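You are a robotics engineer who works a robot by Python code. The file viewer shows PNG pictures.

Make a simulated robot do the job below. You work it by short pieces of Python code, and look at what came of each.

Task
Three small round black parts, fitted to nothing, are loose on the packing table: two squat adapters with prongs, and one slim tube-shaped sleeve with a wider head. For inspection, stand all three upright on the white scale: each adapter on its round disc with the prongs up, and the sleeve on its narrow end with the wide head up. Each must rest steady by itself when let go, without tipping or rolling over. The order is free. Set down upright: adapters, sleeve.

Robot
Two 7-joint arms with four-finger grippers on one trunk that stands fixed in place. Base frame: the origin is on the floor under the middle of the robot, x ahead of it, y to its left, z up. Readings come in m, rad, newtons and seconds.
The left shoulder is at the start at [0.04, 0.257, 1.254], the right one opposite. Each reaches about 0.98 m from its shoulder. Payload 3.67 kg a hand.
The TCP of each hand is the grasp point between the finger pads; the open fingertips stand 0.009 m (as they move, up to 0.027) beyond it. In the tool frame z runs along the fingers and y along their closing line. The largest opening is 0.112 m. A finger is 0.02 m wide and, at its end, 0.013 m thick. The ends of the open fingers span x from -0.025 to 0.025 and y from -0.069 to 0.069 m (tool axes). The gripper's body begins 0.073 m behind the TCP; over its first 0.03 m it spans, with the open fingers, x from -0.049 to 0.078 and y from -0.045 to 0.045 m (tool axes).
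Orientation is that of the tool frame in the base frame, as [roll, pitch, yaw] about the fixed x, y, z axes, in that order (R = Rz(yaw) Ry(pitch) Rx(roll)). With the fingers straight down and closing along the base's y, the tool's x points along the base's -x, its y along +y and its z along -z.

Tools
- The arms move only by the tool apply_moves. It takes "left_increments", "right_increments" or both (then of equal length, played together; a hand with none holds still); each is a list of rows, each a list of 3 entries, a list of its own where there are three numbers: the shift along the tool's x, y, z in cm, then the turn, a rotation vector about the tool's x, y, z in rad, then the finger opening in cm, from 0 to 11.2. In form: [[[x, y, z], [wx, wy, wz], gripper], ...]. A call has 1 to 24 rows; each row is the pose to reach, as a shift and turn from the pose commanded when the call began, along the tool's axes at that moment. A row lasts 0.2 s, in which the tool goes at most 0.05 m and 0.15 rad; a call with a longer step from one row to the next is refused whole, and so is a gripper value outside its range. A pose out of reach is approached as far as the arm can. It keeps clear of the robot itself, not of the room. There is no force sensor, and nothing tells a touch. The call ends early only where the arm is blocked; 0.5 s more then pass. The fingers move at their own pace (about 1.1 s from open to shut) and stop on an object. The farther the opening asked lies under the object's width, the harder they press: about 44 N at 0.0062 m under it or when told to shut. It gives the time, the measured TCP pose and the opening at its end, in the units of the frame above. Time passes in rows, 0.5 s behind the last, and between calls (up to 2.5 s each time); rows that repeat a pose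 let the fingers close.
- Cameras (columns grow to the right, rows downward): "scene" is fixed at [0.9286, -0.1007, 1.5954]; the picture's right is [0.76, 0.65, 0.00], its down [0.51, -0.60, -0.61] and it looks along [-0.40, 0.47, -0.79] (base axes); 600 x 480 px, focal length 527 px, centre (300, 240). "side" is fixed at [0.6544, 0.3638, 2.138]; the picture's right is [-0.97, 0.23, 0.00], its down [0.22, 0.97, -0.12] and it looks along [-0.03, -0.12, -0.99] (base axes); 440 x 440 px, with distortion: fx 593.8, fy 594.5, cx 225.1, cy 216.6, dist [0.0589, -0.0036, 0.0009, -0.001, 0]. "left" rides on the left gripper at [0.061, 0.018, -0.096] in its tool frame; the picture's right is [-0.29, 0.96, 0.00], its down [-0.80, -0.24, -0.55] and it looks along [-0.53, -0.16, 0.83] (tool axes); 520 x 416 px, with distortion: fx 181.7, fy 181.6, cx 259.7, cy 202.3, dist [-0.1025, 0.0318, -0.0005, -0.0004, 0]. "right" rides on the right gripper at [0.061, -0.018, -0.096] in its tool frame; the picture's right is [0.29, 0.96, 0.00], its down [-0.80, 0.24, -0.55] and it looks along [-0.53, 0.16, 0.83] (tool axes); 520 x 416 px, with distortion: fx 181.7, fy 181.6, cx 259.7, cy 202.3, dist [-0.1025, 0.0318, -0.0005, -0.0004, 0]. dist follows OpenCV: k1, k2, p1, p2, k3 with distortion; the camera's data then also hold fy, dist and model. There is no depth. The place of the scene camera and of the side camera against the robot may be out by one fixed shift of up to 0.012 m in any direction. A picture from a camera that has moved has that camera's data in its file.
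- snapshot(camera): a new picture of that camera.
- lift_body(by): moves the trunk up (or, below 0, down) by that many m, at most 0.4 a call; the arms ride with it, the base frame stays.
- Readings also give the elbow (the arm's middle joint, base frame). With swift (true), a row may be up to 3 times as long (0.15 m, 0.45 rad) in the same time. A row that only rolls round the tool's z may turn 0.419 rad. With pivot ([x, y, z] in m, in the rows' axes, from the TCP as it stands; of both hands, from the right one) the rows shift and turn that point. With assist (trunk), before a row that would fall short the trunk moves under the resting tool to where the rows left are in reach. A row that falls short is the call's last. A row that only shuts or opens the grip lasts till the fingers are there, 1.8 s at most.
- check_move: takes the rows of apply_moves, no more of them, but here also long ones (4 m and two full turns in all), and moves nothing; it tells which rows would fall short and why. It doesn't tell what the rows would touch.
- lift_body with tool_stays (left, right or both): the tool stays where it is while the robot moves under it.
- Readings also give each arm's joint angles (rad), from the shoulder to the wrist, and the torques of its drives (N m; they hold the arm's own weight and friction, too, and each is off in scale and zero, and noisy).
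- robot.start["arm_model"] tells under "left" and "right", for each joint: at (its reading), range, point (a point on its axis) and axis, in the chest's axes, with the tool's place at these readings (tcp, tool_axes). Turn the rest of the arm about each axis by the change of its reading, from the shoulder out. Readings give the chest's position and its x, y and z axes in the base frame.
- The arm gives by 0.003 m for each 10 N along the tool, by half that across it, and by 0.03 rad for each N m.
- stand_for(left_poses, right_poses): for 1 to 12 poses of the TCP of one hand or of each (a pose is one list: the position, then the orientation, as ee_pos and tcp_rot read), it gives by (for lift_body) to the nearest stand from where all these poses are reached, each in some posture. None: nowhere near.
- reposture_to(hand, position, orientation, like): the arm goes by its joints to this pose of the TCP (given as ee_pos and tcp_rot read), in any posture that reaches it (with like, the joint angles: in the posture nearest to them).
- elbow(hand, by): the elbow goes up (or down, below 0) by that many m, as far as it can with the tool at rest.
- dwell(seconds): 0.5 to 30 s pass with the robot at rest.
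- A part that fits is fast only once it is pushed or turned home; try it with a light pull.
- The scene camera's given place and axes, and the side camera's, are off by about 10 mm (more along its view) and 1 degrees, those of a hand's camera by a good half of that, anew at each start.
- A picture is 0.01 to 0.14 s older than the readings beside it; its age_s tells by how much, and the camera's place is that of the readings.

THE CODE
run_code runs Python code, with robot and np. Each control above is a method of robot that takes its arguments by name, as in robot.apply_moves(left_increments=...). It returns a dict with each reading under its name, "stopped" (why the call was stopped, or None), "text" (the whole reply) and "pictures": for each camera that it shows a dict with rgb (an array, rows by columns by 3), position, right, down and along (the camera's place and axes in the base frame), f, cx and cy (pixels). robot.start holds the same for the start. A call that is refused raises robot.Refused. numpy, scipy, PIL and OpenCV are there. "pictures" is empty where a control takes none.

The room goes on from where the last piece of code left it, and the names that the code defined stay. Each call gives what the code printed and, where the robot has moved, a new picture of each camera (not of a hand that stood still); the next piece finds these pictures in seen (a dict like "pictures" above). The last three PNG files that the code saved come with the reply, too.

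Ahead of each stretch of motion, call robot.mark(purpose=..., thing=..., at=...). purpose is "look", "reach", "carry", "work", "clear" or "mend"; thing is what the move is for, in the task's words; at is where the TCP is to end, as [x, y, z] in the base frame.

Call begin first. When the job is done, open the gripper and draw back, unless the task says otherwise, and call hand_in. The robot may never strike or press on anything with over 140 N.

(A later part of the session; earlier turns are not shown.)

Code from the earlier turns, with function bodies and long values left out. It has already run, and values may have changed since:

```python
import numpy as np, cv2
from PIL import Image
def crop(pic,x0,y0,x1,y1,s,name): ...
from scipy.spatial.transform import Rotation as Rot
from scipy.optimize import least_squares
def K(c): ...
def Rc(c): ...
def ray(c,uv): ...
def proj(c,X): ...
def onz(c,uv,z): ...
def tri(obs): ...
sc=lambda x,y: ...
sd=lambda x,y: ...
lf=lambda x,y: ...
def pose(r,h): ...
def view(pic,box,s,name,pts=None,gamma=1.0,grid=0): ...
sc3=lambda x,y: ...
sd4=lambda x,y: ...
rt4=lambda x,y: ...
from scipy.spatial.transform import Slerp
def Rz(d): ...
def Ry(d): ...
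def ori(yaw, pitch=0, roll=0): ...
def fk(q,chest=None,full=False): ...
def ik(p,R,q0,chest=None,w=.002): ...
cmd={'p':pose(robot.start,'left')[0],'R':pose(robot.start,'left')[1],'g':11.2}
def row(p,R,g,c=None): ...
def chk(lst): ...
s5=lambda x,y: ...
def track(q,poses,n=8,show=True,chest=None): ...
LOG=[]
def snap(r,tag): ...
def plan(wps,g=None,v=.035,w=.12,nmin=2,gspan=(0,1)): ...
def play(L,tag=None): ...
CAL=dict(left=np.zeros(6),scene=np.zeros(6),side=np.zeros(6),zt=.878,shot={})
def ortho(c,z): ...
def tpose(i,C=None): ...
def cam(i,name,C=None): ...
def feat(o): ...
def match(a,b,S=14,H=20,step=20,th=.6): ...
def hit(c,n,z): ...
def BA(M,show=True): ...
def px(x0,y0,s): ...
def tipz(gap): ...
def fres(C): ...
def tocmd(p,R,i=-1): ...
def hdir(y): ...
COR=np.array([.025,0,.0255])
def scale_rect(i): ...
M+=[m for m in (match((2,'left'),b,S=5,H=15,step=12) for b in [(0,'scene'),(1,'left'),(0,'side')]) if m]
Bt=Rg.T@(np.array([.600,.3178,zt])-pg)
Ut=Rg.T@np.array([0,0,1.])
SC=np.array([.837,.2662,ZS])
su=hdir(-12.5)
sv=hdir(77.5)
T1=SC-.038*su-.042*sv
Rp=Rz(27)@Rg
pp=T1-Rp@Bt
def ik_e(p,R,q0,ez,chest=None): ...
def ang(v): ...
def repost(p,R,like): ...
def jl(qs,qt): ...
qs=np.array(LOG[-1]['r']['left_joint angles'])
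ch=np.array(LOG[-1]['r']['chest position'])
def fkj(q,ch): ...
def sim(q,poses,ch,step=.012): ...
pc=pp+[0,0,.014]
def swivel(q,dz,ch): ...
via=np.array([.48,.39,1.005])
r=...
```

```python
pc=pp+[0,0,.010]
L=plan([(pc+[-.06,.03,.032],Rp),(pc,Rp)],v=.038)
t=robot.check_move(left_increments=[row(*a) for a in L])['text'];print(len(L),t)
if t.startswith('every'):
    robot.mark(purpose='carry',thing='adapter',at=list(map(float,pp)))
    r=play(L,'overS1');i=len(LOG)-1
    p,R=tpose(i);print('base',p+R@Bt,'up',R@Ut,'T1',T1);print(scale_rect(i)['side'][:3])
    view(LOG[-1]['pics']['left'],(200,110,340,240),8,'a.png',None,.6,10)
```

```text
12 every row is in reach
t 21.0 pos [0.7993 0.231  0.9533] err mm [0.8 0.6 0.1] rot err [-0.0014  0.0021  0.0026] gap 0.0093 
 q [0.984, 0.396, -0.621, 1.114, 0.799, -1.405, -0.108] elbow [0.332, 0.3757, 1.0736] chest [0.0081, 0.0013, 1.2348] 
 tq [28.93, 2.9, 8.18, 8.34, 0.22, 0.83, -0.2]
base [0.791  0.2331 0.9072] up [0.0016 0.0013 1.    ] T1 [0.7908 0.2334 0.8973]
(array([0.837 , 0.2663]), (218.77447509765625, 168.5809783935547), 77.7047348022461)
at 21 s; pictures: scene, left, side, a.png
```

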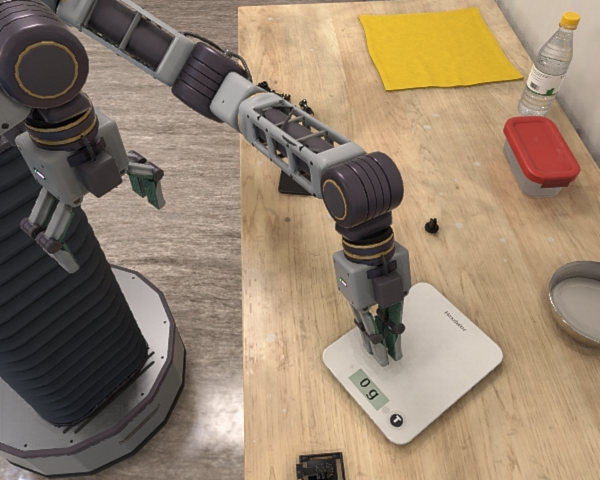

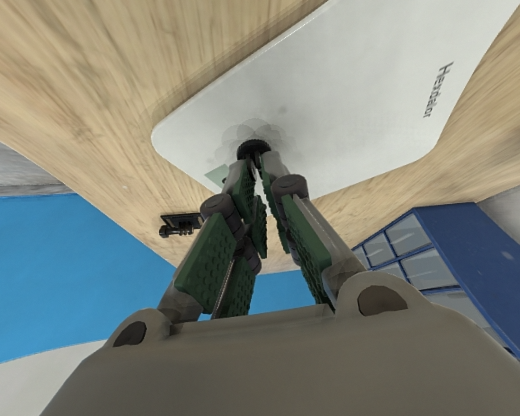

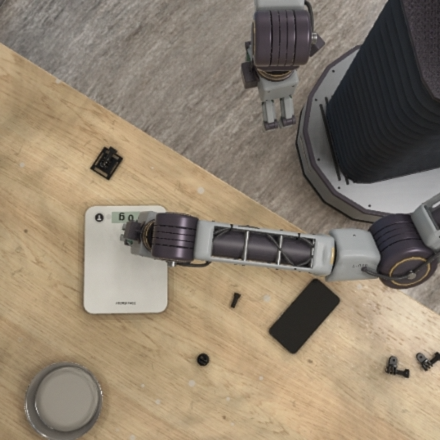

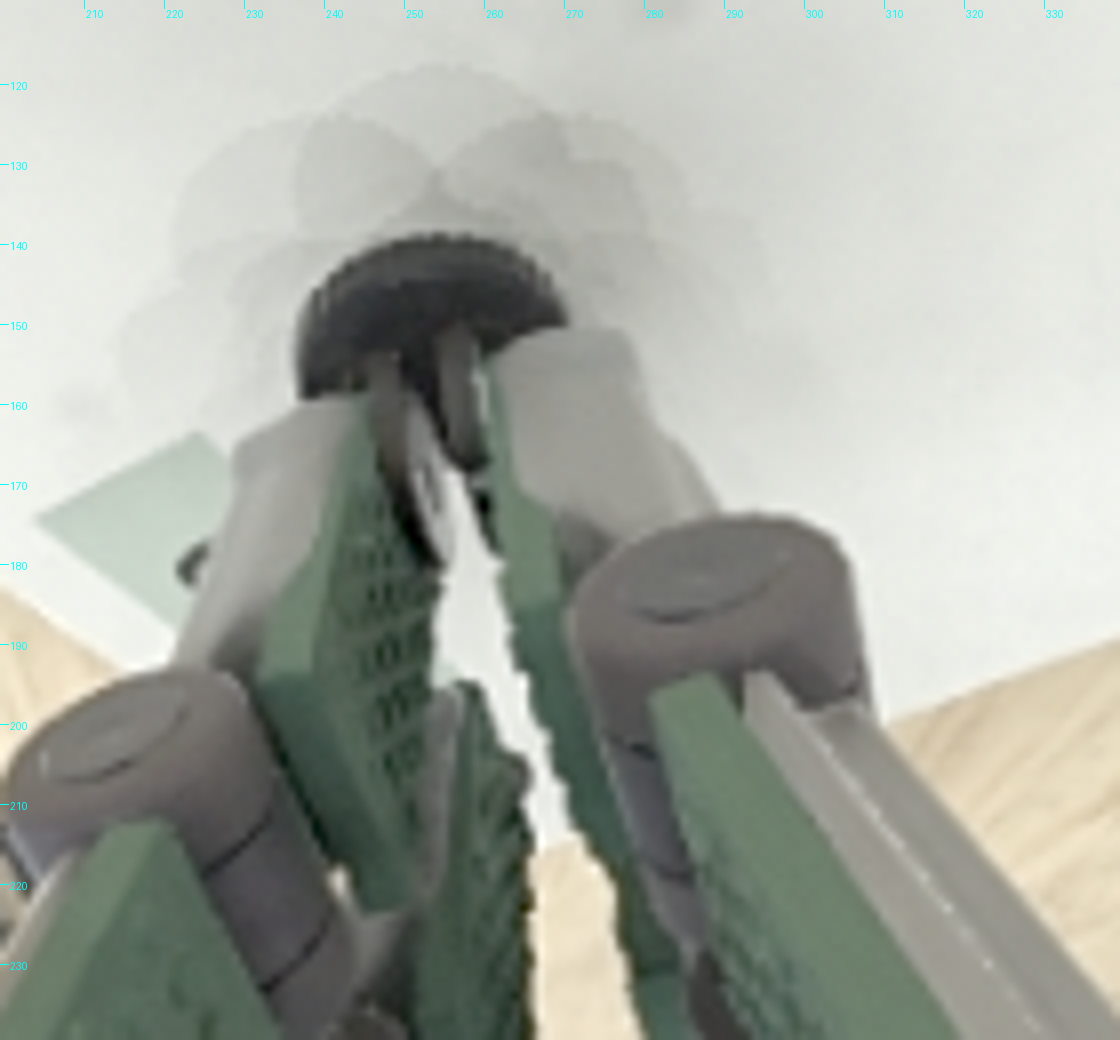

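```python
print([ (k,l['tag']) for k,l in enumerate(LOG)])
def addshot(i,refs=None,H=15,step=14):
    global M
    M+=[m for m in (match((i,'left'),b,S=5,H=H,step=step) for b in (refs or [(3,'scene'),(3,'side')])) if m and len(m['W'])>5]
for i in (4,5,6,7): addshot(i,step=22)
BA(M);zt=CAL['zt']
def blob(c,uv,rad=4):
    g=np.asarray(c['rgb']).astype(float).mean(2);x,y=int(round(uv[0])),int(round(uv[1]));w=g[y-rad:y+rad+1,x-rad:x+rad+1];w=np.clip(np.percentile(w,70)-w,0,None);w=np.clip(w-.3*w.max(),0,None)
    yy,xx=np.mgrid[y-rad:y+rad+1,x-rad:x+rad+1];return np.array([(w*xx).sum(),(w*yy).sum()])/w.sum()
def plane_h(views,box,zs):
    # height at which a patch of the scale's top agrees best between views
    gx,gy=np.meshgrid(np.arange(box[0],box[1],.0005),np.arange(box[2],box[3],.0005));sc_=[]
    for z in zs:
        F=[]
        for c in views:
            uv=proj(c,np.c_[gx.ravel(),gy.ravel(),np.full(gx.size,z)]).astype('f4')
            g=cv2.remap(np.asarray(c['rgb']).astype('f4').mean(2),uv[:,0].reshape(gx.shape),uv[:,1].reshape(gx.shape),cv2.INTER_CUBIC)
            g=cv2.GaussianBlur(g,(0,0),2)-cv2.GaussianBlur(g,(0,0),10);F.append((g-g.mean())/g.std())
        sc_.append([np.mean(F[0]*f) for f in F[1:]])
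    sc_=np.array(sc_);return zs[sc_.argmax(0)],sc_.max(0)
zs=np.arange(.890,.905,.0002)
print('logo',plane_h([cam(7,'left'),cam(3,'scene'),cam(3,'side'),cam(5,'left')],(.83,.885,.338,.368),zs))
print('dot',plane_h([cam(7,'left'),cam(3,'scene'),cam(3,'side')],(.778,.80,.255,.277),zs))
print('disp',plane_h([cam(3,'scene'),cam(3,'side')],(.78,.86,.16,.205),zs))
view(LOG[7]['pics']['left'],(140,60,460,220),4,'a.png',None,1.5,20)
```

```text
[(0, 'start'), (1, 'hovA1'), (2, 'preA1'), (3, 'gripA1'), (4, 'liftA1'), (5, 'rep'), (6, 'back'), (7, 'overS1')]
[((0, 'left'), (0, 'scene'), 350, 0.15), ((0, 'left'), (0, 'side'), 296, 0.2), ((1, 'left'), (0, 'scene'), 95, 0.17), ((1, 'left'), (0, 'side'), 101, 0.19), ((0, 'side'), (0, 'scene'), 373, 0.13), ((1, 'left'), (0, 'left'), 63, 0.25), ((2, 'left'), (0, 'scene'), 106, 0.29), ((2, 'left'), (1, 'left'), 112, 0.24), ((2, 'left'), (0, 'side'), 115, 0.24), ((4, 'left'), (3, 'scene'), 97, 0.17), ((4, 'left'), (3, 'side'), 91, 0.18), ((5, 'left'), (3, 'scene'), 131, 0.21), ((5, 'left'), (3, 'side'), 128, 0.2), ((6, 'left'), (3, 'scene'), 161, 0.32), ((6, 'left'), (3, 'side'), 147, 0.34), ((7, 'left'), (3, 'scene'), 25, 0.25), ((7, 'left'), (3, 'side'), 25, 0.14)]
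left [ 0.0039 -0.0019  0.0023 -0.0041 -0.0061  0.0065]
scene [ 0.0071 -0.0027  0.0012  0.0097  0.0044 -0.0063]
side [-0.0022 -0.0057 -0.0116  0.0108  0.0011  0.0018]
zt 0.8798243747373424
e [-0.0005 -0.0007  0.0002  0.0007  0.     -0.    ]
sd left [0.0002 0.0002 0.0007 0.0009 0.0008 0.0013] zt 0.00077098728129773
{0: array([ 0.2, -0.4,  0.6, -0.5,  1.3,  0.7]), 1: array([-0.1, -0.2, -0.2,  0.5, -0.5,  0.5]), 2: array([ 0.1,  0.9, -0.1,  0.1,  1.2,  0.2]), 4: array([-0.2, -0.4, -0.2, -0.5, -1.7, -1.2]), 5: array([-0.6, -0.2, -0.5,  0. ,  0.4, -0.2]), 6: array([ 0.5,  0.5, -0.1, -1.2, -1.5,  0.5]), 7: array([ 0.1, -0.2,  0.5,  0. ,  0.2,  0.4])}
logo (array([0.8982, 0.8982, 0.8984]), array([0.9737, 0.9524, 0.9318], dtype=float32))
dot (array([0.8974, 0.8968]), array([0.6879, 0.6937], dtype=float32))
disp (array([0.8978]), array([0.9266], dtype=float32))
at 21 s; pictures: a.png
```

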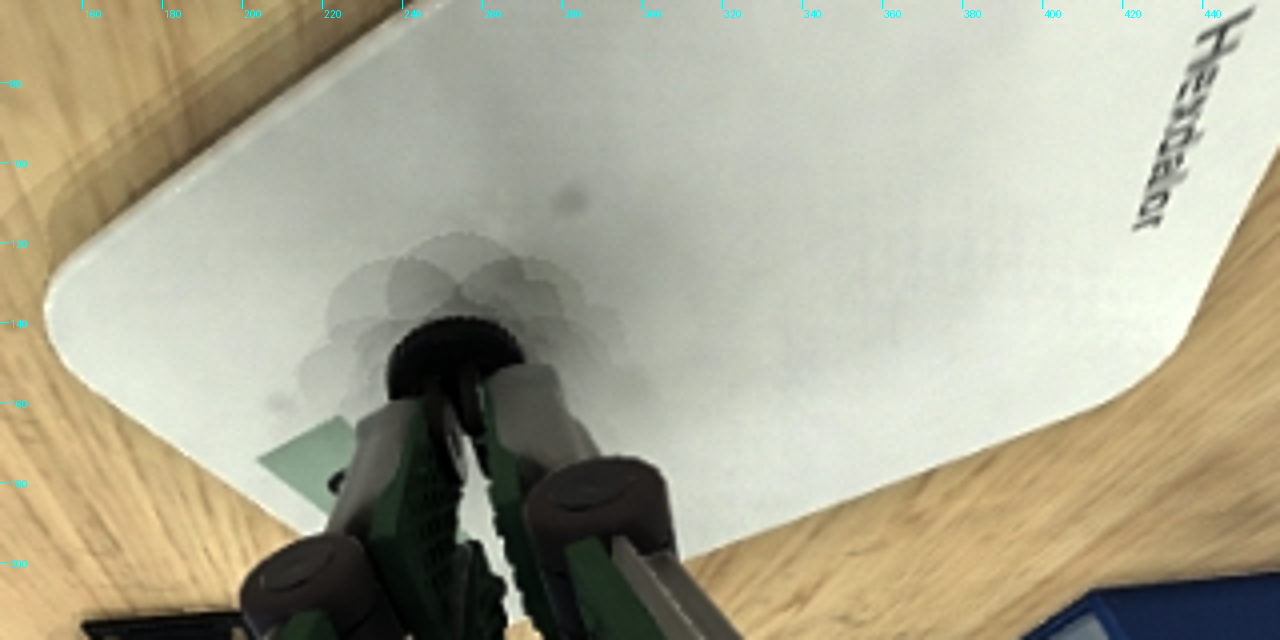

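```python
ZS=.8978
p,R=tpose(7);dz=(p+R@Bt)[2]-ZS;print(dz)
r=play(plan([(cmd['p']-[0,0,dz+.0002],cmd['R'])],v=.005),'setS1');i=len(LOG)-1
p,R=tpose(i);print('base',p+R@Bt)
def disp(i,name):
    c=cam(i,'scene');gx,gy=np.meshgrid(np.arange(-.05,.07,.0004),np.arange(-.06,-.11,-.0004));X=np.array([SC[0],SC[1],ZS])+gx.reshape(-1,1)*su+gy.reshape(-1,1)*sv
    o=[]
    for n in ('scene','side'):
        c=cam(i,n);uv=proj(c,X).astype('f4');o.append(cv2.remap(np.asarray(c['rgb']).astype('u1'),uv[:,0].reshape(gx.shape),uv[:,1].reshape(gx.shape),cv2.INTER_CUBIC))
    Image.fromarray(np.hstack(o)).save(name)
disp(i,'b.png')
view(LOG[-1]['pics']['left'],(200,110,340,240),6,'a.png',None,1,10)
```

```text
0.009973873343437023
t 22.3 pos [0.7983 0.231  0.9436] err mm [-0.2  0.6  0.6] rot err [-0.0014  0.0021  0.0026] gap 0.0093 
 q [0.972, 0.394, -0.621, 1.105, 0.796, -1.388, -0.113] elbow [0.3308, 0.371, 1.0691] chest [0.0079, 0.0011, 1.2348] 
 tq [27.21, 1.93, 6.89, 8.31, 0.1, 0.64, -0.13]
base [0.7906 0.2333 0.8977]
at 22 s; pictures: scene, left, side, b.png, a.png
```

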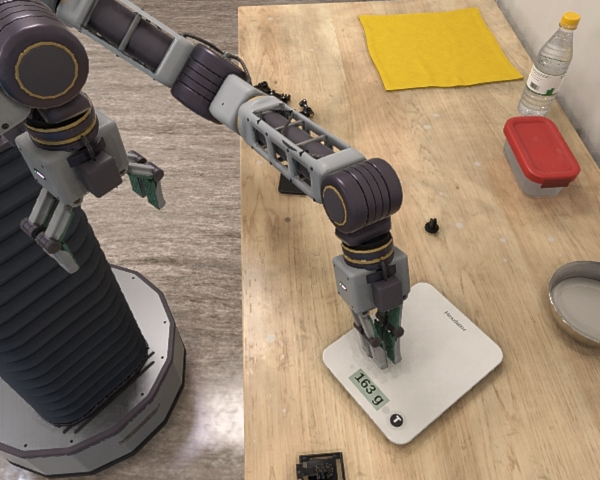

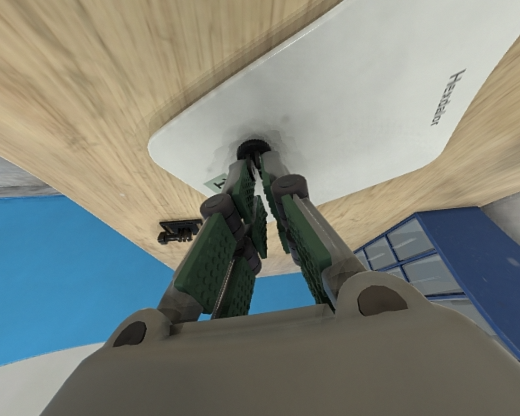

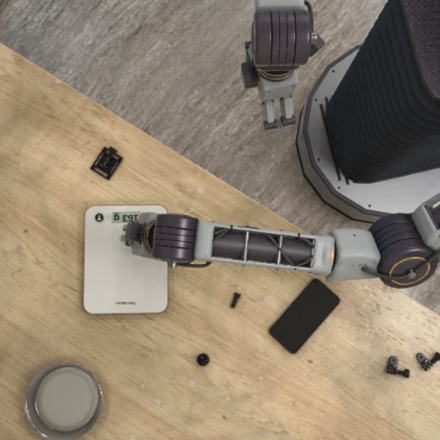

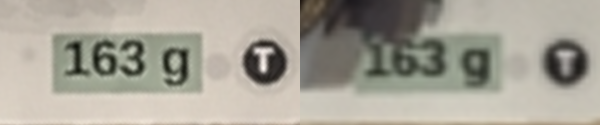

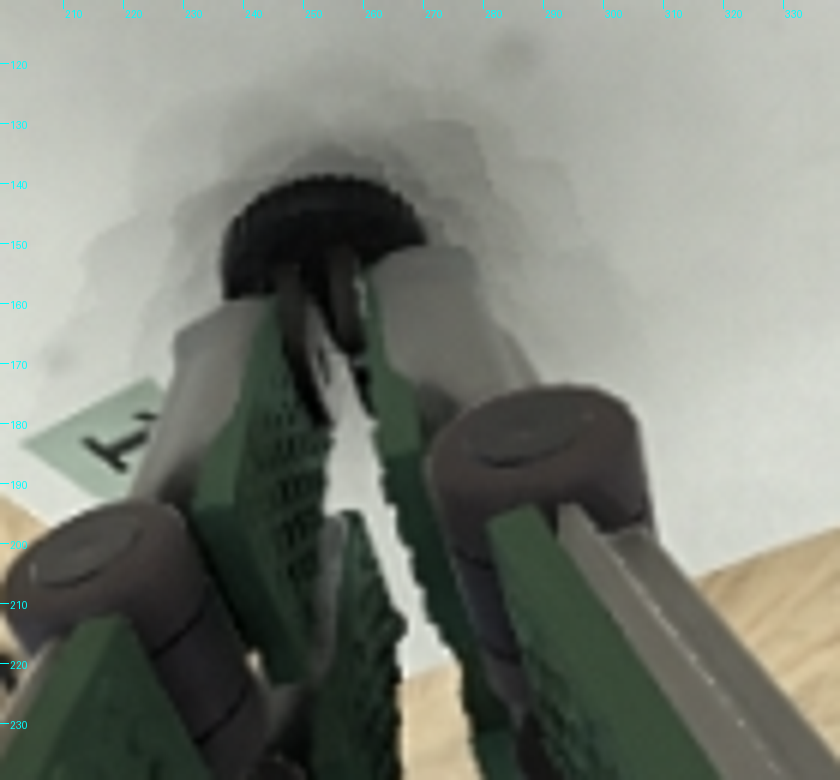

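```python
from scipy.spatial import ConvexHull
th_=np.linspace(0,2*np.pi,40,endpoint=False)
def sdist(polys,pix):
    best=np.full(len(pix),1e9)
    for uv in polys:
        eq=ConvexHull(uv).equations;best=np.minimum(best,(pix@eq[:,:2].T+eq[:,2]).max(1))
    return best
def ring(c,a,r):
    a=a/np.linalg.norm(a);u=np.cross(a,[.3,.5,.81]);u/=np.linalg.norm(u);v=np.cross(a,u);return c+r*(np.outer(np.cos(th_),u)+np.outer(np.sin(th_),v))
def adapter(x,z0=None):
    cx,cy,yaw,r,h,H,w=x;z0=zt if z0 is None else z0;c=np.array([cx,cy,z0]);d=hdir(yaw);n=hdir(yaw+90);Z=np.array([0,0,1.])
    out=[np.vstack([ring(c+Z*.003,Z,r),ring(c+Z*h,Z,r)])]
    for s in(-1,1):
        pts=[]
        for o in(.0016,.0046):
            pts+=[ring(c+s*o*n+Z*(H-w),n,w),[c+s*o*n+Z*h+d*w,c+s*o*n+Z*h-d*w]]
        out.append(np.vstack(pts))
    return out
def sleeve_at(c,a,Ls,rh,lh,rs,lc):
    return [np.vstack([ring(c,a,rh),ring(c+a*lh,a,rh),ring(c+a*(lh+lc),a,rs)]),np.vstack([ring(c+a*lh,a,rs),ring(c+a*Ls,a,rs)])]
def sleeve(x):
    c=np.array(x[:3]);a=np.cos(np.radians(x[4]))*hdir(x[3])+[0,0,-np.sin(np.radians(x[4]))];return sleeve_at(c,a,*x[5:])
def silfit(model,x0,scale,views,prior=None,shift=True,name='a.png'):
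    D=[]
    for v in views:
        c=cam(*v);uv=np.vstack([proj(c,m) for m in model(x0)]);x_0,y_0=np.maximum(np.floor(uv.min(0)-5).astype(int),0);x_1,y_1=np.ceil(uv.max(0)+6).astype(int)
        g=np.asarray(c['rgb']).astype(float).mean(2)[y_0:y_1,x_0:x_1];yy,xx=np.mgrid[y_0:y_0+g.shape[0],x_0:x_0+g.shape[1]]
        fg=np.percentile(g[g<80],50);bg=cv2.morphologyEx(g,cv2.MORPH_DILATE,np.ones((7,7)));bg=np.maximum(bg*.95,110)
        D.append((c,np.c_[xx.ravel(),yy.ravel()].astype(float),np.clip((bg-g)/(bg-fg),0,1).ravel(),(x_0,y_0,x_0+g.shape[1],y_0+g.shape[0])))
    n=len(x0);x0=np.array(x0,float);scale=np.array(scale,float)
    def f(z):
        x=x0+z[:n]*scale;o=[]
        for k,(c,pix,a,_) in enumerate(D):
            sh=z[n+2*k:n+2*k+2]*.25;s=sdist([proj(c,m)+sh for m in model(x)],pix);o.append((1/(1+np.exp(np.clip(s/.35,-30,30)))-a)/.25)
        return np.concatenate(o+[z]+([prior(x)] if prior else []))
    s=least_squares(f,np.zeros(n+2*len(D)),diff_step=None);x=x0+s.x[:n]*scale;sd_=np.sqrt(np.diag(np.linalg.inv(s.jac.T@s.jac)))[:n]*scale
    ims=[]
    for k,(c,pix,a,box) in enumerate(D):
        sc_=max(1,380//max(box[2]-box[0],box[3]-box[1]));pts=np.vstack([(lambda u:u[ConvexHull(u).vertices])(proj(c,m)+s.x[n+2*k:n+2*k+2]*.25) for m in model(x)])
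        im=Image.new('RGB',(380,380));im.paste(view(c,box,sc_,None,pts,.6),(0,0));ims.append(np.array(im))
    while len(ims)%3:ims.append(ims[0]*0)
    Image.fromarray(np.vstack([np.hstack(ims[k:k+3]) for k in range(0,len(ims),3)])).save(name)
    return x,sd_
xa1,s_=silfit(adapter,[.6,.318,-52,.012,.008,.028,.0075],[.002,.002,10,.001,.002,.002,.001],[(1,'left'),(0,'scene'),(0,'side')],name='a.png');print(xa1,s_)
xa2,s_=silfit(adapter,[.7277,.502,-42,*xa1[3:]],[.002,.002,15,.0003,.0005,.0005,.0003],[(5,'left'),(6,'left'),(0,'left'),(0,'scene'),(0,'side')],name='b.png');print(xa2,s_)
xs,s_=silfit(sleeve,[.6281,.3885,.8862,55,4,.031,.006,.007,.004,.002],[.002,.002,.002,5,5,.002,.001,.002,.001,.001],[(1,'left'),(2,'left'),(4,'left'),(5,'left'),(0,'scene'),(0,'side')],name='c.png');print(xs,s_,zt)
```

```text
[  0.6006   0.3176 -50.1493   0.0126   0.0067   0.0264   0.0071] [0.0002 0.0002 0.9367 0.0001 0.0003 0.0005 0.0008]
[  0.7283   0.5021 -45.7162   0.0126   0.0068   0.0266   0.0073] [0.0002 0.0001 0.8797 0.     0.0002 0.0001 0.0001]
[ 0.6281  0.3887  0.8847 52.3699  4.2801  0.0307  0.0071  0.0076  0.0053  0.0029] [0.0002 0.0001 0.0003 0.187  0.3201 0.0001 0.     0.0001 0.     0.0002] 0.8798243747373424
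at 22 s; pictures: a.png, b.png, c.png
```

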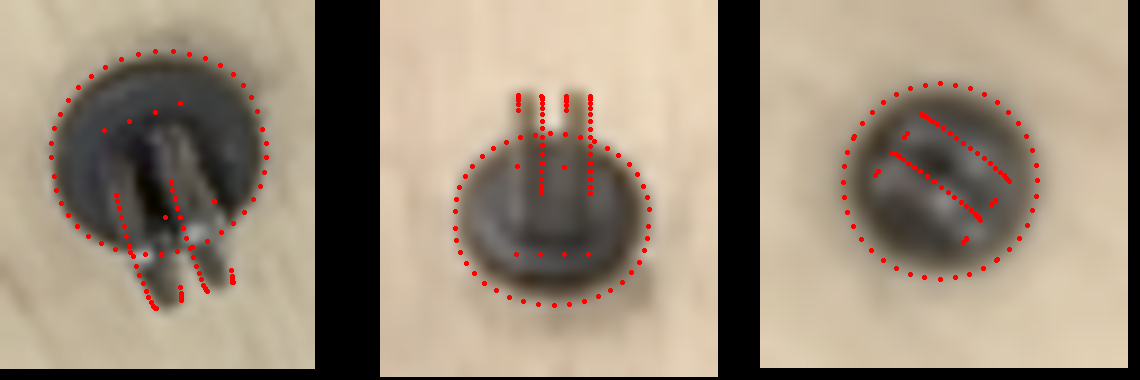

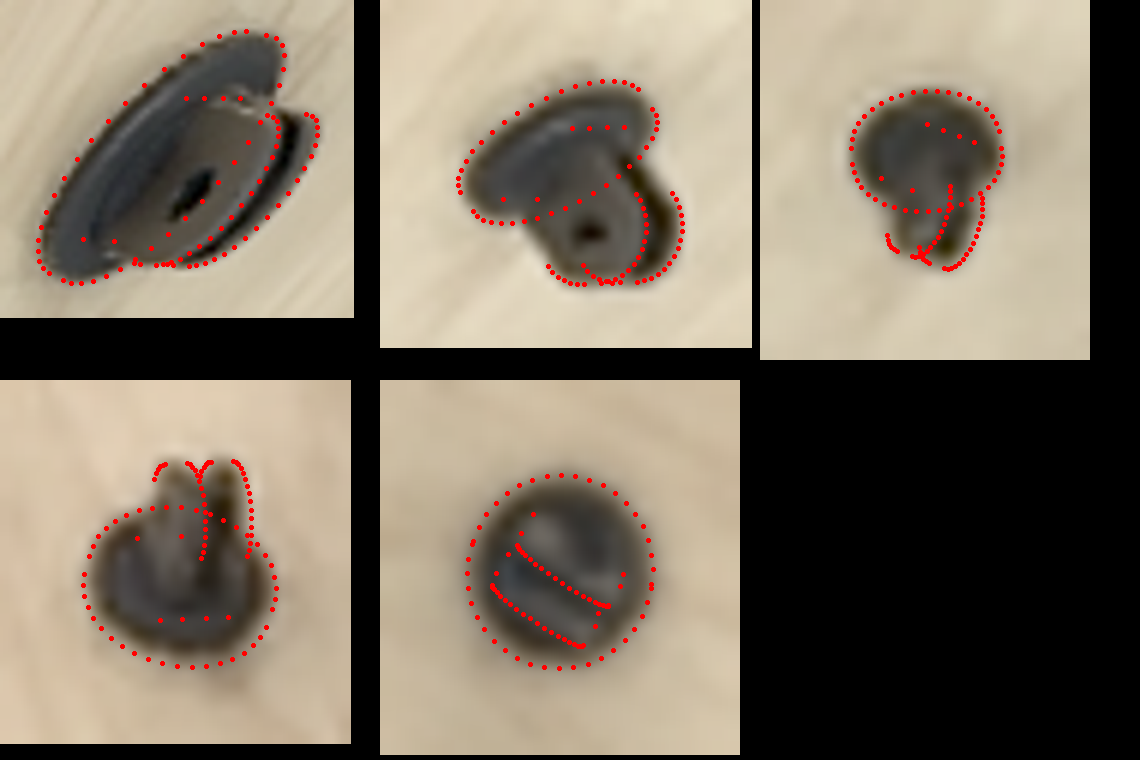

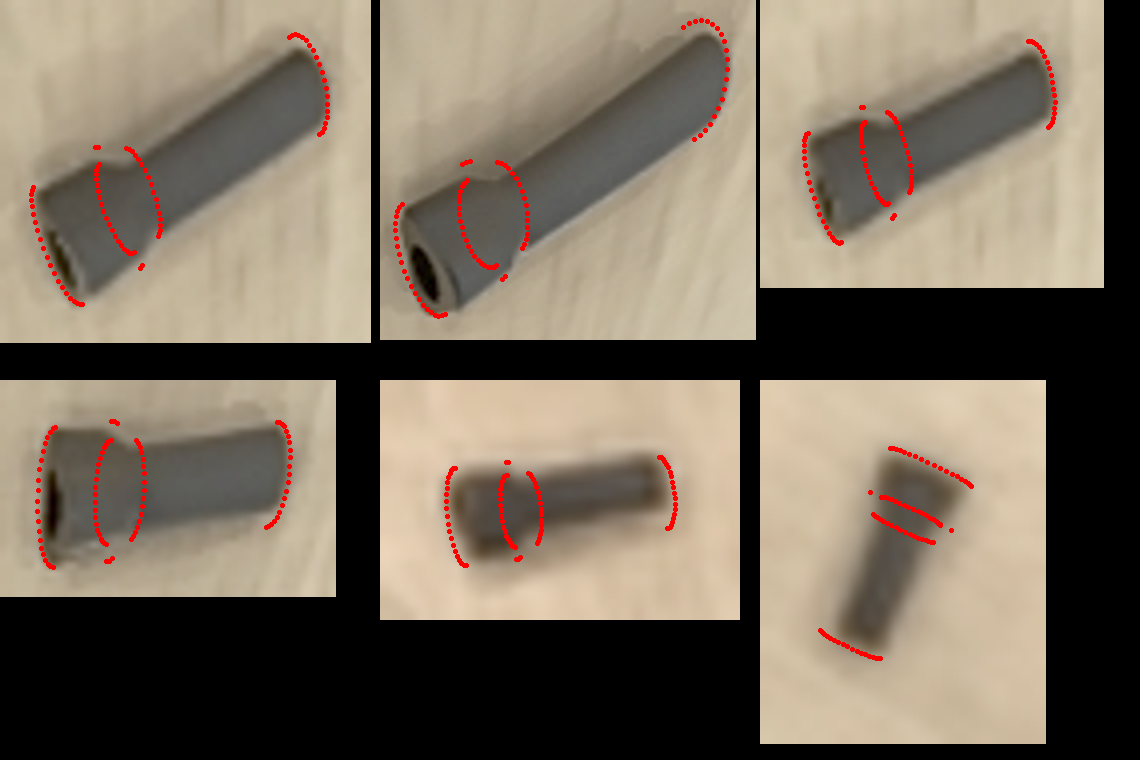

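```python
Ra2=ori(-45,25);A2=np.array([.7283,.5021,zt])
gp2=A2-.0045*hdir(-45)+[0,0,.0125]-Ra2@COR
up=cmd['p']+[-.008,.004,.04]
L=plan([(up,cmd['R']),(up+[-.02,.06,.022],Rz(-4)@cmd['R']),(gp2+[-.006,-.012,.062],Ra2),(gp2+[-.004,.004,.025],Ra2),(gp2,Ra2)],v=.035)
L=[(a,b,2.8) for a,b,_ in L]
print(np.array([a for a,_,_ in L]))
t=robot.check_move(left_increments=[row(*a) for a in L])['text'];print(len(L),t)
if t.startswith('every'):
    robot.mark(purpose='clear',thing='adapter',at=list(map(float,up)))
    play([(cmd['p'],cmd['R'],2.8)])
    robot.mark(purpose='reach',thing='second adapter',at=list(map(float,gp2)))
    r=play(L,'preA2');i=len(LOG)-1
    p,R=tpose(i);print('A2 in tool',R.T@(A2-p))
    view(LOG[-1]['pics']['left'],(200,110,340,240),7,'a.png',None,.6,10)
    view(LOG[-1]['pics']['scene'],(320,270,510,450),5,'b.png',None,1,10)
```

```text
[[0.7961 0.2299 0.9574]
 [0.7908 0.2339 0.982 ]
 [0.7818 0.2565 0.9982]
 [0.7712 0.2918 1.0046]
 [0.7605 0.3295 1.0106]
 [0.7505 0.3662 1.0163]
 [0.7417 0.4011 1.0193]
 [0.7345 0.4332 1.0172]
 [0.7297 0.4614 1.0076]
 [0.7275 0.4848 0.9881]
 [0.7287 0.4999 0.9583]
 [0.7317 0.4995 0.9367]
 [0.7335 0.4969 0.926 ]]
13 every row is in reach
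t 23.1 pos [0.7995 0.2316 0.9419] err mm [ 1.   1.2 -1.1] rot err [0.0003 0.0013 0.0054] gap 0.0279 
 q [0.972, 0.394, -0.623, 1.105, 0.796, -1.388, -0.112] elbow [0.3265, 0.3747, 1.0684] chest [0.0082, 0.0012, 1.2348] 
 tq [29.04, 3.21, 8.26, 8.77, 0.15, 0.8, -0.18]
t 26.3 pos [0.7356 0.4969 0.9235] err mm [ 2.1  0.  -2.5] rot err [-0.0028  0.0005  0.0057] gap 0.0279 
 q [0.897, 0.714, -0.403, 0.927, 1.115, -1.47, -0.929] elbow [0.2737, 0.4767, 1.0879] chest [0.006, 0.0022, 1.2352] 
 tq [25.28, 10.43, 7.47, 8.53, 0.53, 0.58, -0.11]
A2 in tool [ 0.0271 -0.0002  0.0366]
at 26 s; pictures: scene, left, side, a.png, b.png
```

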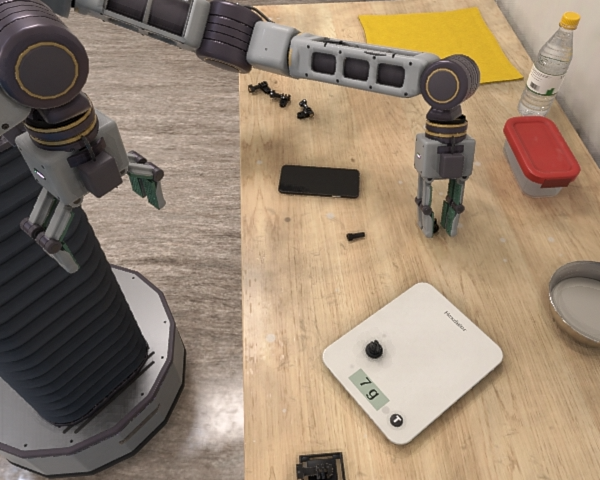

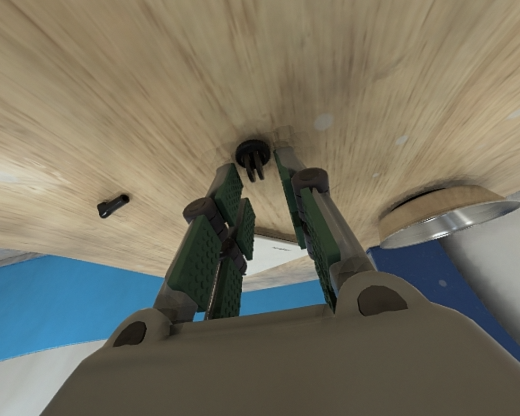

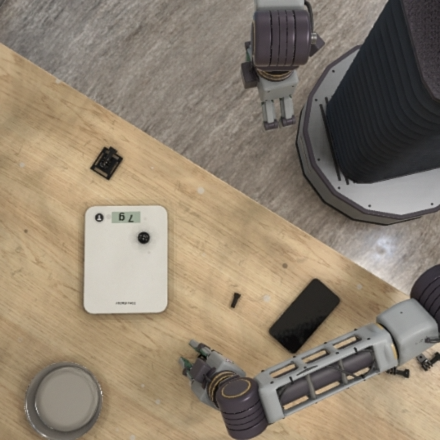

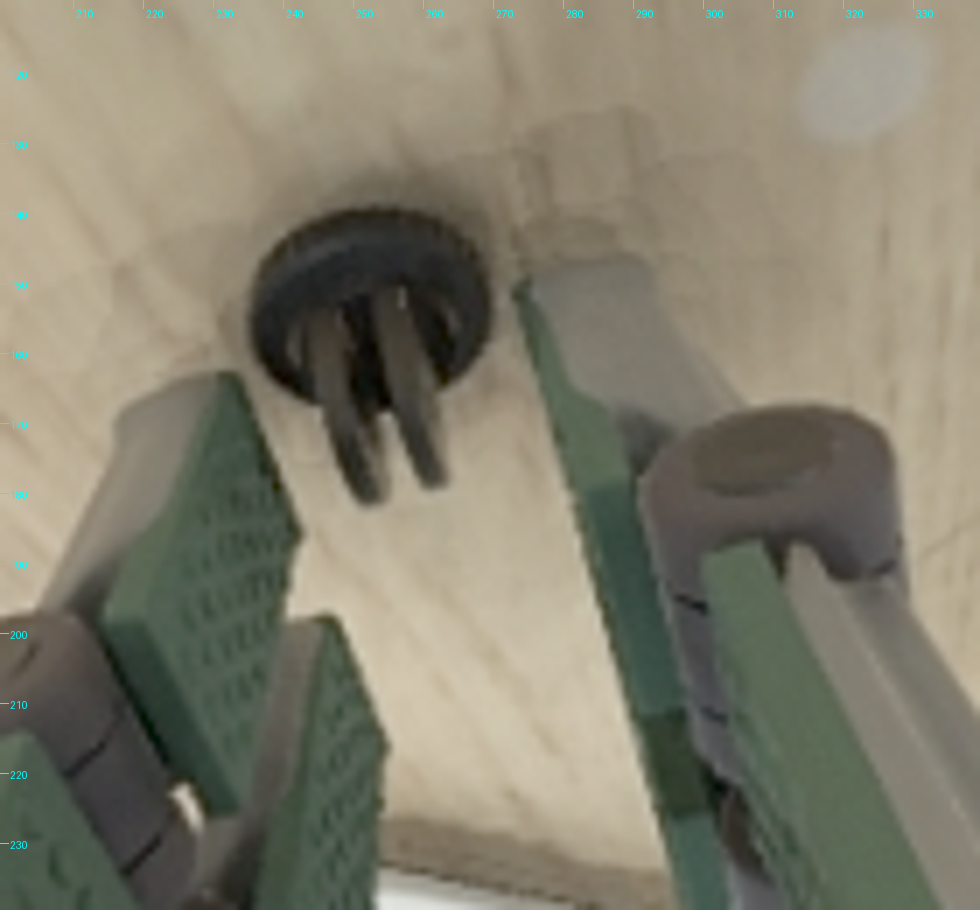

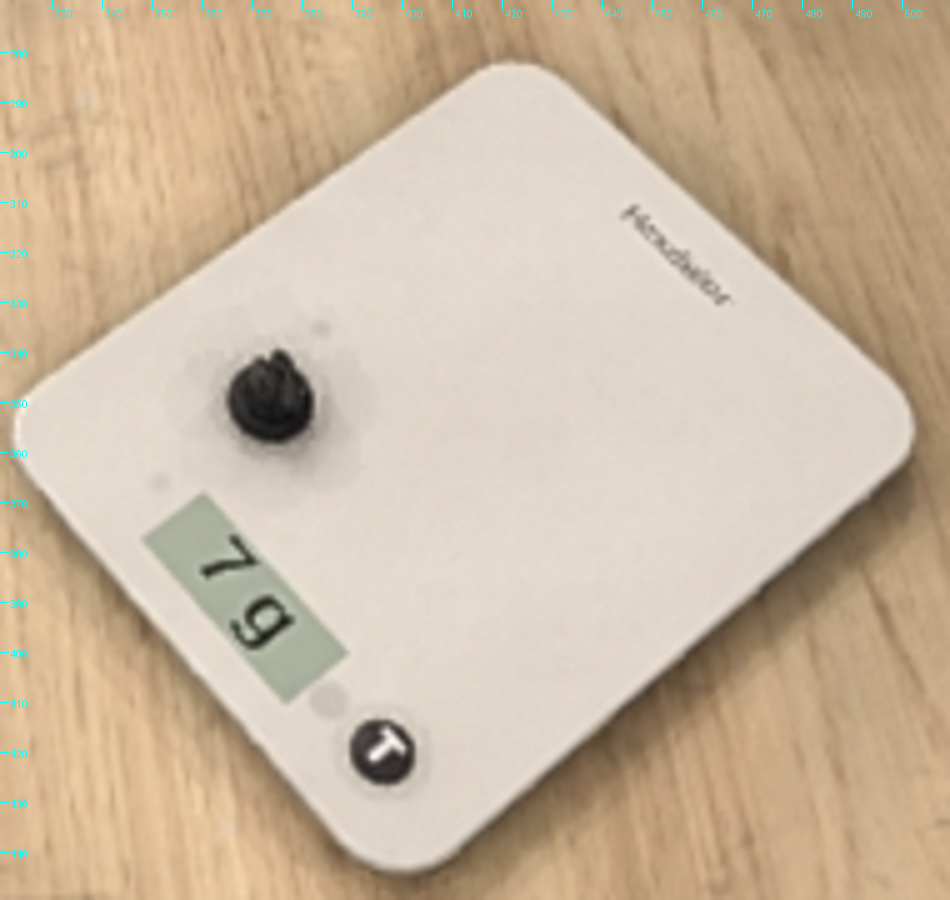

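```python
r=play([(cmd['p'],cmd['R'],.45)],'gripA2');ig2=len(LOG)-1
addshot(ig2-1,step=18);addshot(ig2,step=18);BA(M);zt=CAL['zt']
pg2,Rg2=tpose(ig2);Bt2=Rg2.T@(np.array([.7283,.5021,zt])-pg2);print(Bt2)
view(LOG[-1]['pics']['left'],(200,110,340,240),6,'a.png',None,.6,10)
qs=np.array(r['left_joint angles']);ch=np.array(r['chest position'])
T2=SC-.003*su+0*sv;T2[2]=ZS;Rp2=Rz(22)@Rg2;pp2=T2-Rp2@Bt2
base=[(pg2+[0,-.02,.06],Rg2),(pp2+[0,0,.04],Rp2),(pp2,Rp2),(pp2+[-.02,0,.06],Rp2),(np.array([.62,.38,.96]),ori(52,0)),(np.array([.62,.38,.907]),ori(52,0))]
qq,em=sim(qs,base,ch);print(em);[print(q.round(2),fkj(q,ch)[3][3].round(2)) for q in qq]
T3=SC-.045*su+.06*sv
for psi in (-75,-60,-45,-30,-15,0):
    Rf=ori(psi,85.7,180);pf=np.r_[T3[:2],ZS+.045]-.022*hdir(psi)
    sl=Slerp([0,1],Rot.from_matrix([ori(52,0),Rf]));ps=[(np.array([.63,.38,.97]),ori(52,0))]+[(np.array([.63,.38,.97])*(1-t)+(pf+[0,0,.03])*t,sl(t).as_matrix()) for t in (.25,.5,.75,1)]+[(pf,Rf)]
    q2,em=sim(qq[-1],ps,ch);print(psi,round(em,4),'rot',round(Rot.from_matrix(Rf@ori(52,0).T).magnitude(),2))
    for q in q2[1:]:print('    ',q.round(2),'elbow',fkj(q,ch)[3][3].round(3),'wrist',fkj(q,ch)[3][5].round(3))
```

```text
t 27.1 pos [0.7344 0.4971 0.9256] err mm [ 0.9  0.2 -0.4] rot err [-0.0041  0.0017  0.0049] gap 0.0092 
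 q [0.901, 0.712, -0.405, 0.923, 1.115, -1.471, -0.93] elbow [0.2747, 0.4753, 1.0882] chest [0.0056, 0.002, 1.2352] 
 tq [24.29, 8.62, 6.37, 7.42, 0.5, 0.2, -0.15]
[((0, 'left'), (0, 'scene'), 350, 0.15), ((0, 'left'), (0, 'side'), 296, 0.19), ((1, 'left'), (0, 'scene'), 95, 0.18), ((1, 'left'), (0, 'side'), 101, 0.19), ((0, 'side'), (0, 'scene'), 373, 0.12), ((1, 'left'), (0, 'left'), 63, 0.25), ((2, 'left'), (0, 'scene'), 106, 0.3), ((2, 'left'), (1, 'left'), 112, 0.24), ((2, 'left'), (0, 'side'), 115, 0.24), ((4, 'left'), (3, 'scene'), 97, 0.17), ((4, 'left'), (3, 'side'), 91, 0.17), ((5, 'left'), (3, 'scene'), 131, 0.21), ((5, 'left'), (3, 'side'), 128, 0.2), ((6, 'left'), (3, 'scene'), 161, 0.33), ((6, 'left'), (3, 'side'), 147, 0.34), ((7, 'left'), (3, 'scene'), 25, 0.26), ((7, 'left'), (3, 'side'), 25, 0.15), ((9, 'left'), (3, 'scene'), 137, 0.35), ((9, 'left'), (3, 'side'), 139, 0.34), ((10, 'left'), (3, 'scene'), 172, 0.31), ((10, 'left'), (3, 'side'), 175, 0.3)]
left [ 0.0038 -0.0018  0.0021 -0.0038 -0.0059  0.007 ]
scene [ 0.0064 -0.0025  0.001   0.0097  0.0043 -0.0069]
side [-0.0031 -0.006  -0.0123  0.011   0.0005  0.0013]
zt 0.8801568506194755
e [-0.0007 -0.0009  0.0002  0.0007  0.     -0.    ]
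sd left [0.0002 0.0002 0.0007 0.0008 0.0007 0.0012] zt 0.0006944908453481632
{0: array([ 0.4, -0.6,  0.5, -0.2,  1.1,  0.7]), 1: array([-0.1, -0.3, -0.1,  0.5, -0.7,  0.6]), 2: array([0.1, 0.8, 0. , 0. , 1. , 0.2]), 4: array([-0.2, -0.5, -0.2, -0.5, -1.8, -1.1]), 5: array([-0.6, -0.3, -0.5,  0. ,  0.2, -0.2]), 6: array([ 0.6,  0.5, -0.1, -1.2, -1.7,  0.6]), 7: array([-0.1, -0.3,  0.6,  0.1,  0.2,  0.3]), 9: array([-0.5,  0.1,  0.1, -0.6,  0.2, -1.1]), 10: array([ 0.3,  0.4, -0.3,  0.9,  0.9,  0.5])}
[ 0.0267 -0.0001  0.0376]
0.0038238993884046092
[ 0.95  0.71 -0.41  0.99  1.11 -1.55 -0.85] [0.28 0.48 1.1 ]
[ 1.15  0.31 -0.59  0.79  0.79 -1.36 -0.23] [0.36 0.35 1.12]
[ 1.11  0.3  -0.6   0.75  0.78 -1.29 -0.25] [0.36 0.34 1.11]
[ 1.1   0.37 -0.58  0.95  0.79 -1.44 -0.17] [0.35 0.37 1.11]
[ 0.69  0.59 -0.3   1.5   0.73 -2.01  1.14] [0.25 0.44 1.03]
[ 0.62  0.58 -0.32  1.46  0.71 -1.92  1.12] [0.24 0.44 1.01]
-75 0.3366 rot 1.71
     [ 0.86  0.48 -0.17  1.1   0.89 -1.98  1.18] elbow [0.301 0.413 1.058] wrist [0.682 0.457 1.176]
     [ 1.05  0.41 -0.04  0.64  1.   -1.89  1.18] elbow [0.337 0.394 1.105] wrist [0.716 0.521 1.131]
     [ 1.4   0.42  0.03  0.03  1.1  -1.73  1.06] elbow [0.362 0.4   1.216] wrist [0.72  0.562 1.137]
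     [ 0.86  0.4   0.12  0.67  1.52 -1.7   1.58] elbow [0.306 0.398 1.053] wrist [0.675 0.552 1.031]
     [ 0.79  0.44  0.    0.72  1.65 -1.67  1.57] elbow [0.29  0.407 1.039] wrist [0.665 0.546 1.009]
-60 0.005 rot 1.84
     [ 0.81  0.48 -0.13  1.18  0.89 -1.95  1.24] elbow [0.291 0.414 1.045] wrist [0.667 0.458 1.175]
     [ 0.88  0.4   0.06  0.9   1.02 -1.84  1.33] elbow [0.31  0.396 1.058] wrist [0.685 0.52  1.129]
     [ 0.94  0.35  0.25  0.64  1.16 -1.68  1.4 ] elbow [0.323 0.385 1.07 ] wrist [0.688 0.551 1.063]
     [ 0.98  0.31  0.44  0.41  1.3  -1.5   1.43] elbow [0.332 0.376 1.079] wrist [0.685 0.545 0.989]
     [ 1.14  0.38  0.42  0.03  1.29 -1.45  1.21] elbow [0.345 0.4   1.132] wrist [0.679 0.543 0.964]
-45 0.0046 rot 1.98
     [ 0.76  0.48 -0.09  1.25  0.88 -1.92  1.29] elbow [0.28  0.416 1.033] wrist [0.652 0.457 1.175]
     [ 0.75  0.39  0.13  1.1   1.01 -1.76  1.44] elbow [0.286 0.392 1.023] wrist [0.654 0.513 1.127]
     [ 0.72  0.28  0.34  1.02  1.12 -1.56  1.58] elbow [0.284 0.362 1.005] wrist [0.644 0.531 1.06 ]
     [ 0.68  0.12  0.53  1.    1.23 -1.31  1.68] elbow [0.282 0.316 0.986] wrist [0.634 0.506 0.989]
     [ 0.68  0.13  0.54  0.92  1.25 -1.3   1.6 ] elbow [0.281 0.318 0.987] wrist [0.634 0.506 0.959]
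-30 0.0046 rot 2.14
     [ 0.71  0.48 -0.06  1.32  0.87 -1.88  1.34] elbow [0.269 0.416 1.021] wrist [0.638 0.454 1.174]
     [ 0.64  0.36  0.18  1.27  0.97 -1.67  1.54] elbow [0.263 0.385 0.995] wrist [0.625 0.5   1.124]
     [ 0.57  0.19  0.39  1.28  1.04 -1.4   1.71] elbow [0.251 0.336 0.966] wrist [0.605 0.501 1.056]
     [ 0.54 -0.02  0.54  1.29  1.1  -1.07  1.81] elbow [0.245 0.265 0.95 ] wrist [0.596 0.456 0.989]
     [ 0.53 -0.02  0.56  1.22  1.13 -1.06  1.74] elbow [0.243 0.266 0.948] wrist [0.596 0.456 0.959]
-15 0.0046 rot 2.31
     [ 0.66  0.48 -0.04  1.4   0.85 -1.84  1.39] elbow [0.258 0.416 1.01 ] wrist [0.623 0.45  1.172]
     [ 0.55  0.33  0.21  1.42  0.91 -1.57  1.63] elbow [0.24  0.376 0.972] wrist [0.597 0.482 1.12 ]
     [ 0.46  0.11  0.39  1.47  0.91 -1.23  1.83] elbow [0.222 0.307 0.939] wrist [0.573 0.464 1.052]
     [ 0.45 -0.16  0.52  1.46  0.9  -0.81  1.95] elbow [0.218 0.217 0.934] wrist [0.571 0.397 0.989]
     [ 0.43 -0.15  0.53  1.4   0.97 -0.78  1.86] elbow [0.213 0.219 0.931] wrist [0.571 0.397 0.959]
0 0.0046 rot 2.49
     [ 0.61  0.47 -0.02  1.46  0.82 -1.79  1.44] elbow [0.248 0.416 1.   ] wrist [0.609 0.443 1.171]
     [ 0.46  0.29  0.22  1.55  0.82 -1.47  1.72] elbow [0.22  0.365 0.953] wrist [0.574 0.46  1.115]
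     [ 0.37  0.03  0.36  1.61  0.73 -1.04  1.95] elbow [0.197 0.277 0.922] wrist [0.55  0.42  1.046]
     [ 0.4  -0.29  0.48  1.55  0.6  -0.54  2.13] elbow [0.202 0.17  0.935] wrist [0.563 0.335 0.989]
     [ 0.37 -0.25  0.46  1.49  0.7  -0.48  2.07] elbow [0.194 0.182 0.928] wrist [0.563 0.335 0.959]
at 27 s; pictures: scene, left, side, a.png
```

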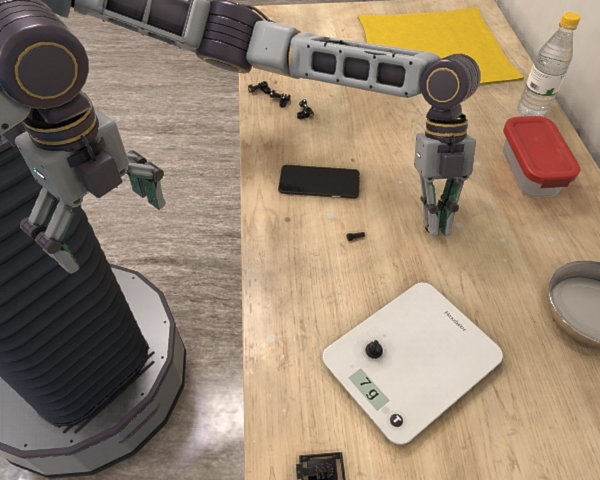

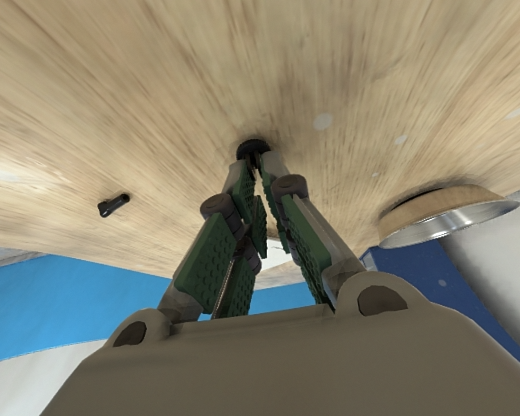

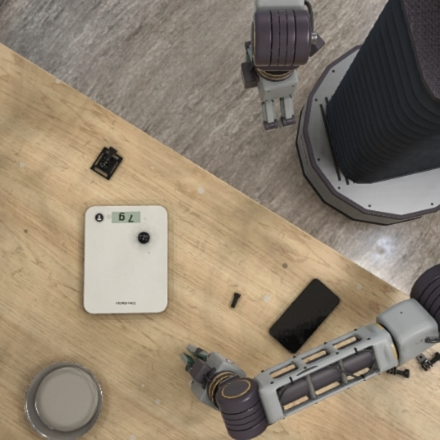

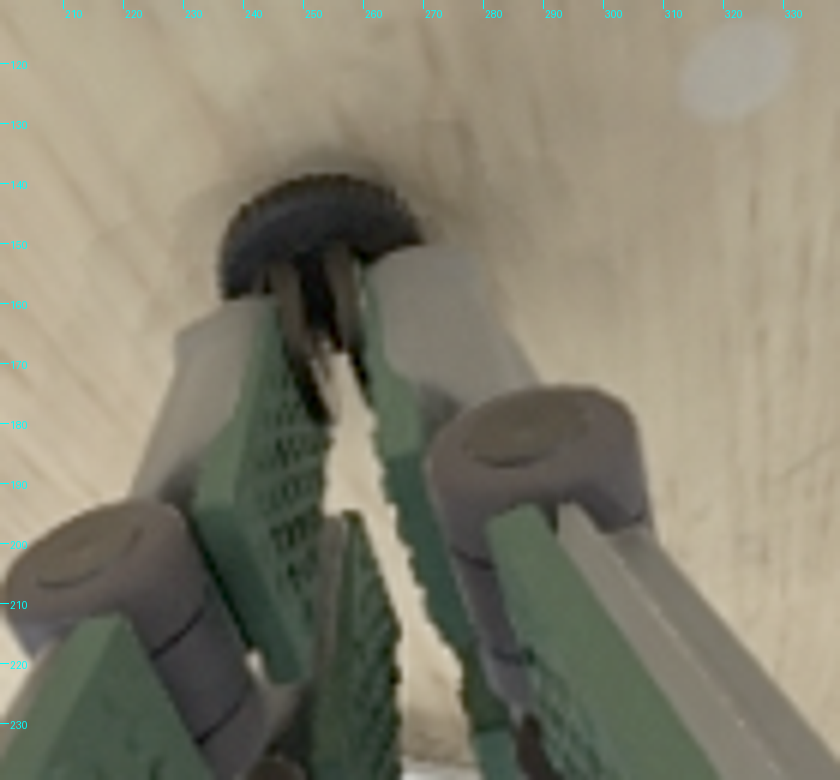

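```python
ZS=zt+.018;T2[2]=ZS;pp2=T2-Rp2@Bt2
off=np.array([-.0005,0,.0005]);Rc2=Rz(22)@cmd['R']
L=plan([(cmd['p']+[.002,-.006,.04],cmd['R']),(cmd['p']+[.03,-.07,.062],Rz(-15)@Rc2),(pp2+[-.012,.03,.04],Rc2),(pp2+off+[0,0,.008],Rc2)],v=.035)
L+=[(pp2+off+[0,0,z],Rc2,.45) for z in (.004,.0015,0)]
print(np.array([a for a,_,_ in L]))
t=robot.check_move(left_increments=[row(*a) for a in L])['text'];print(len(L),t,scale_rect(len(LOG)-1)['side'][:3])
if t.startswith('every'):
    robot.mark(purpose='carry',thing='second adapter',at=list(map(float,pp2)))
    r=play(L,'setS2');i=len(LOG)-1
    p,R=tpose(i);print('base',p+R@Bt2,T2)
    disp(i,'b.png');view(LOG[-1]['pics']['left'],(180,100,340,240),6,'a.png',None,1,10)
```

```text
[[0.7335 0.4965 0.9407]
 [0.7355 0.491  0.9657]
 [0.745  0.4682 0.9816]
 [0.7601 0.4342 0.9872]
 [0.7769 0.3993 0.992 ]
 [0.7935 0.3669 0.9968]
 [0.809  0.3371 0.9982]
 [0.8225 0.31   0.9926]
 [0.8331 0.2859 0.9767]
 [0.8387 0.2711 0.9607]
 [0.8413 0.2639 0.952 ]
 [0.8413 0.2639 0.948 ]
 [0.8413 0.2639 0.9455]
 [0.8413 0.2639 0.944 ]]
14 every row is in reach (array([0.8368, 0.267 ]), (218.95018005371094, 169.1282958984375), 77.60459899902344)
t 30.3 pos [0.8411 0.2641 0.944 ] err mm [-0.2  0.2 -0. ] rot err [-0.0026  0.0069 -0.0015] gap 0.0092 
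 q [1.103, 0.323, -0.607, 0.81, 0.789, -1.321, -0.229] elbow [0.3535, 0.3506, 1.1077] chest [0.0062, 0.0012, 1.233] 
 tq [30.81, 2.89, 6.26, 9.35, 0.09, 0.88, -0.13]
base [0.833  0.2671 0.8988] [0.8341 0.2668 0.8982]
at 30 s; pictures: scene, left, side, b.png, a.png
```

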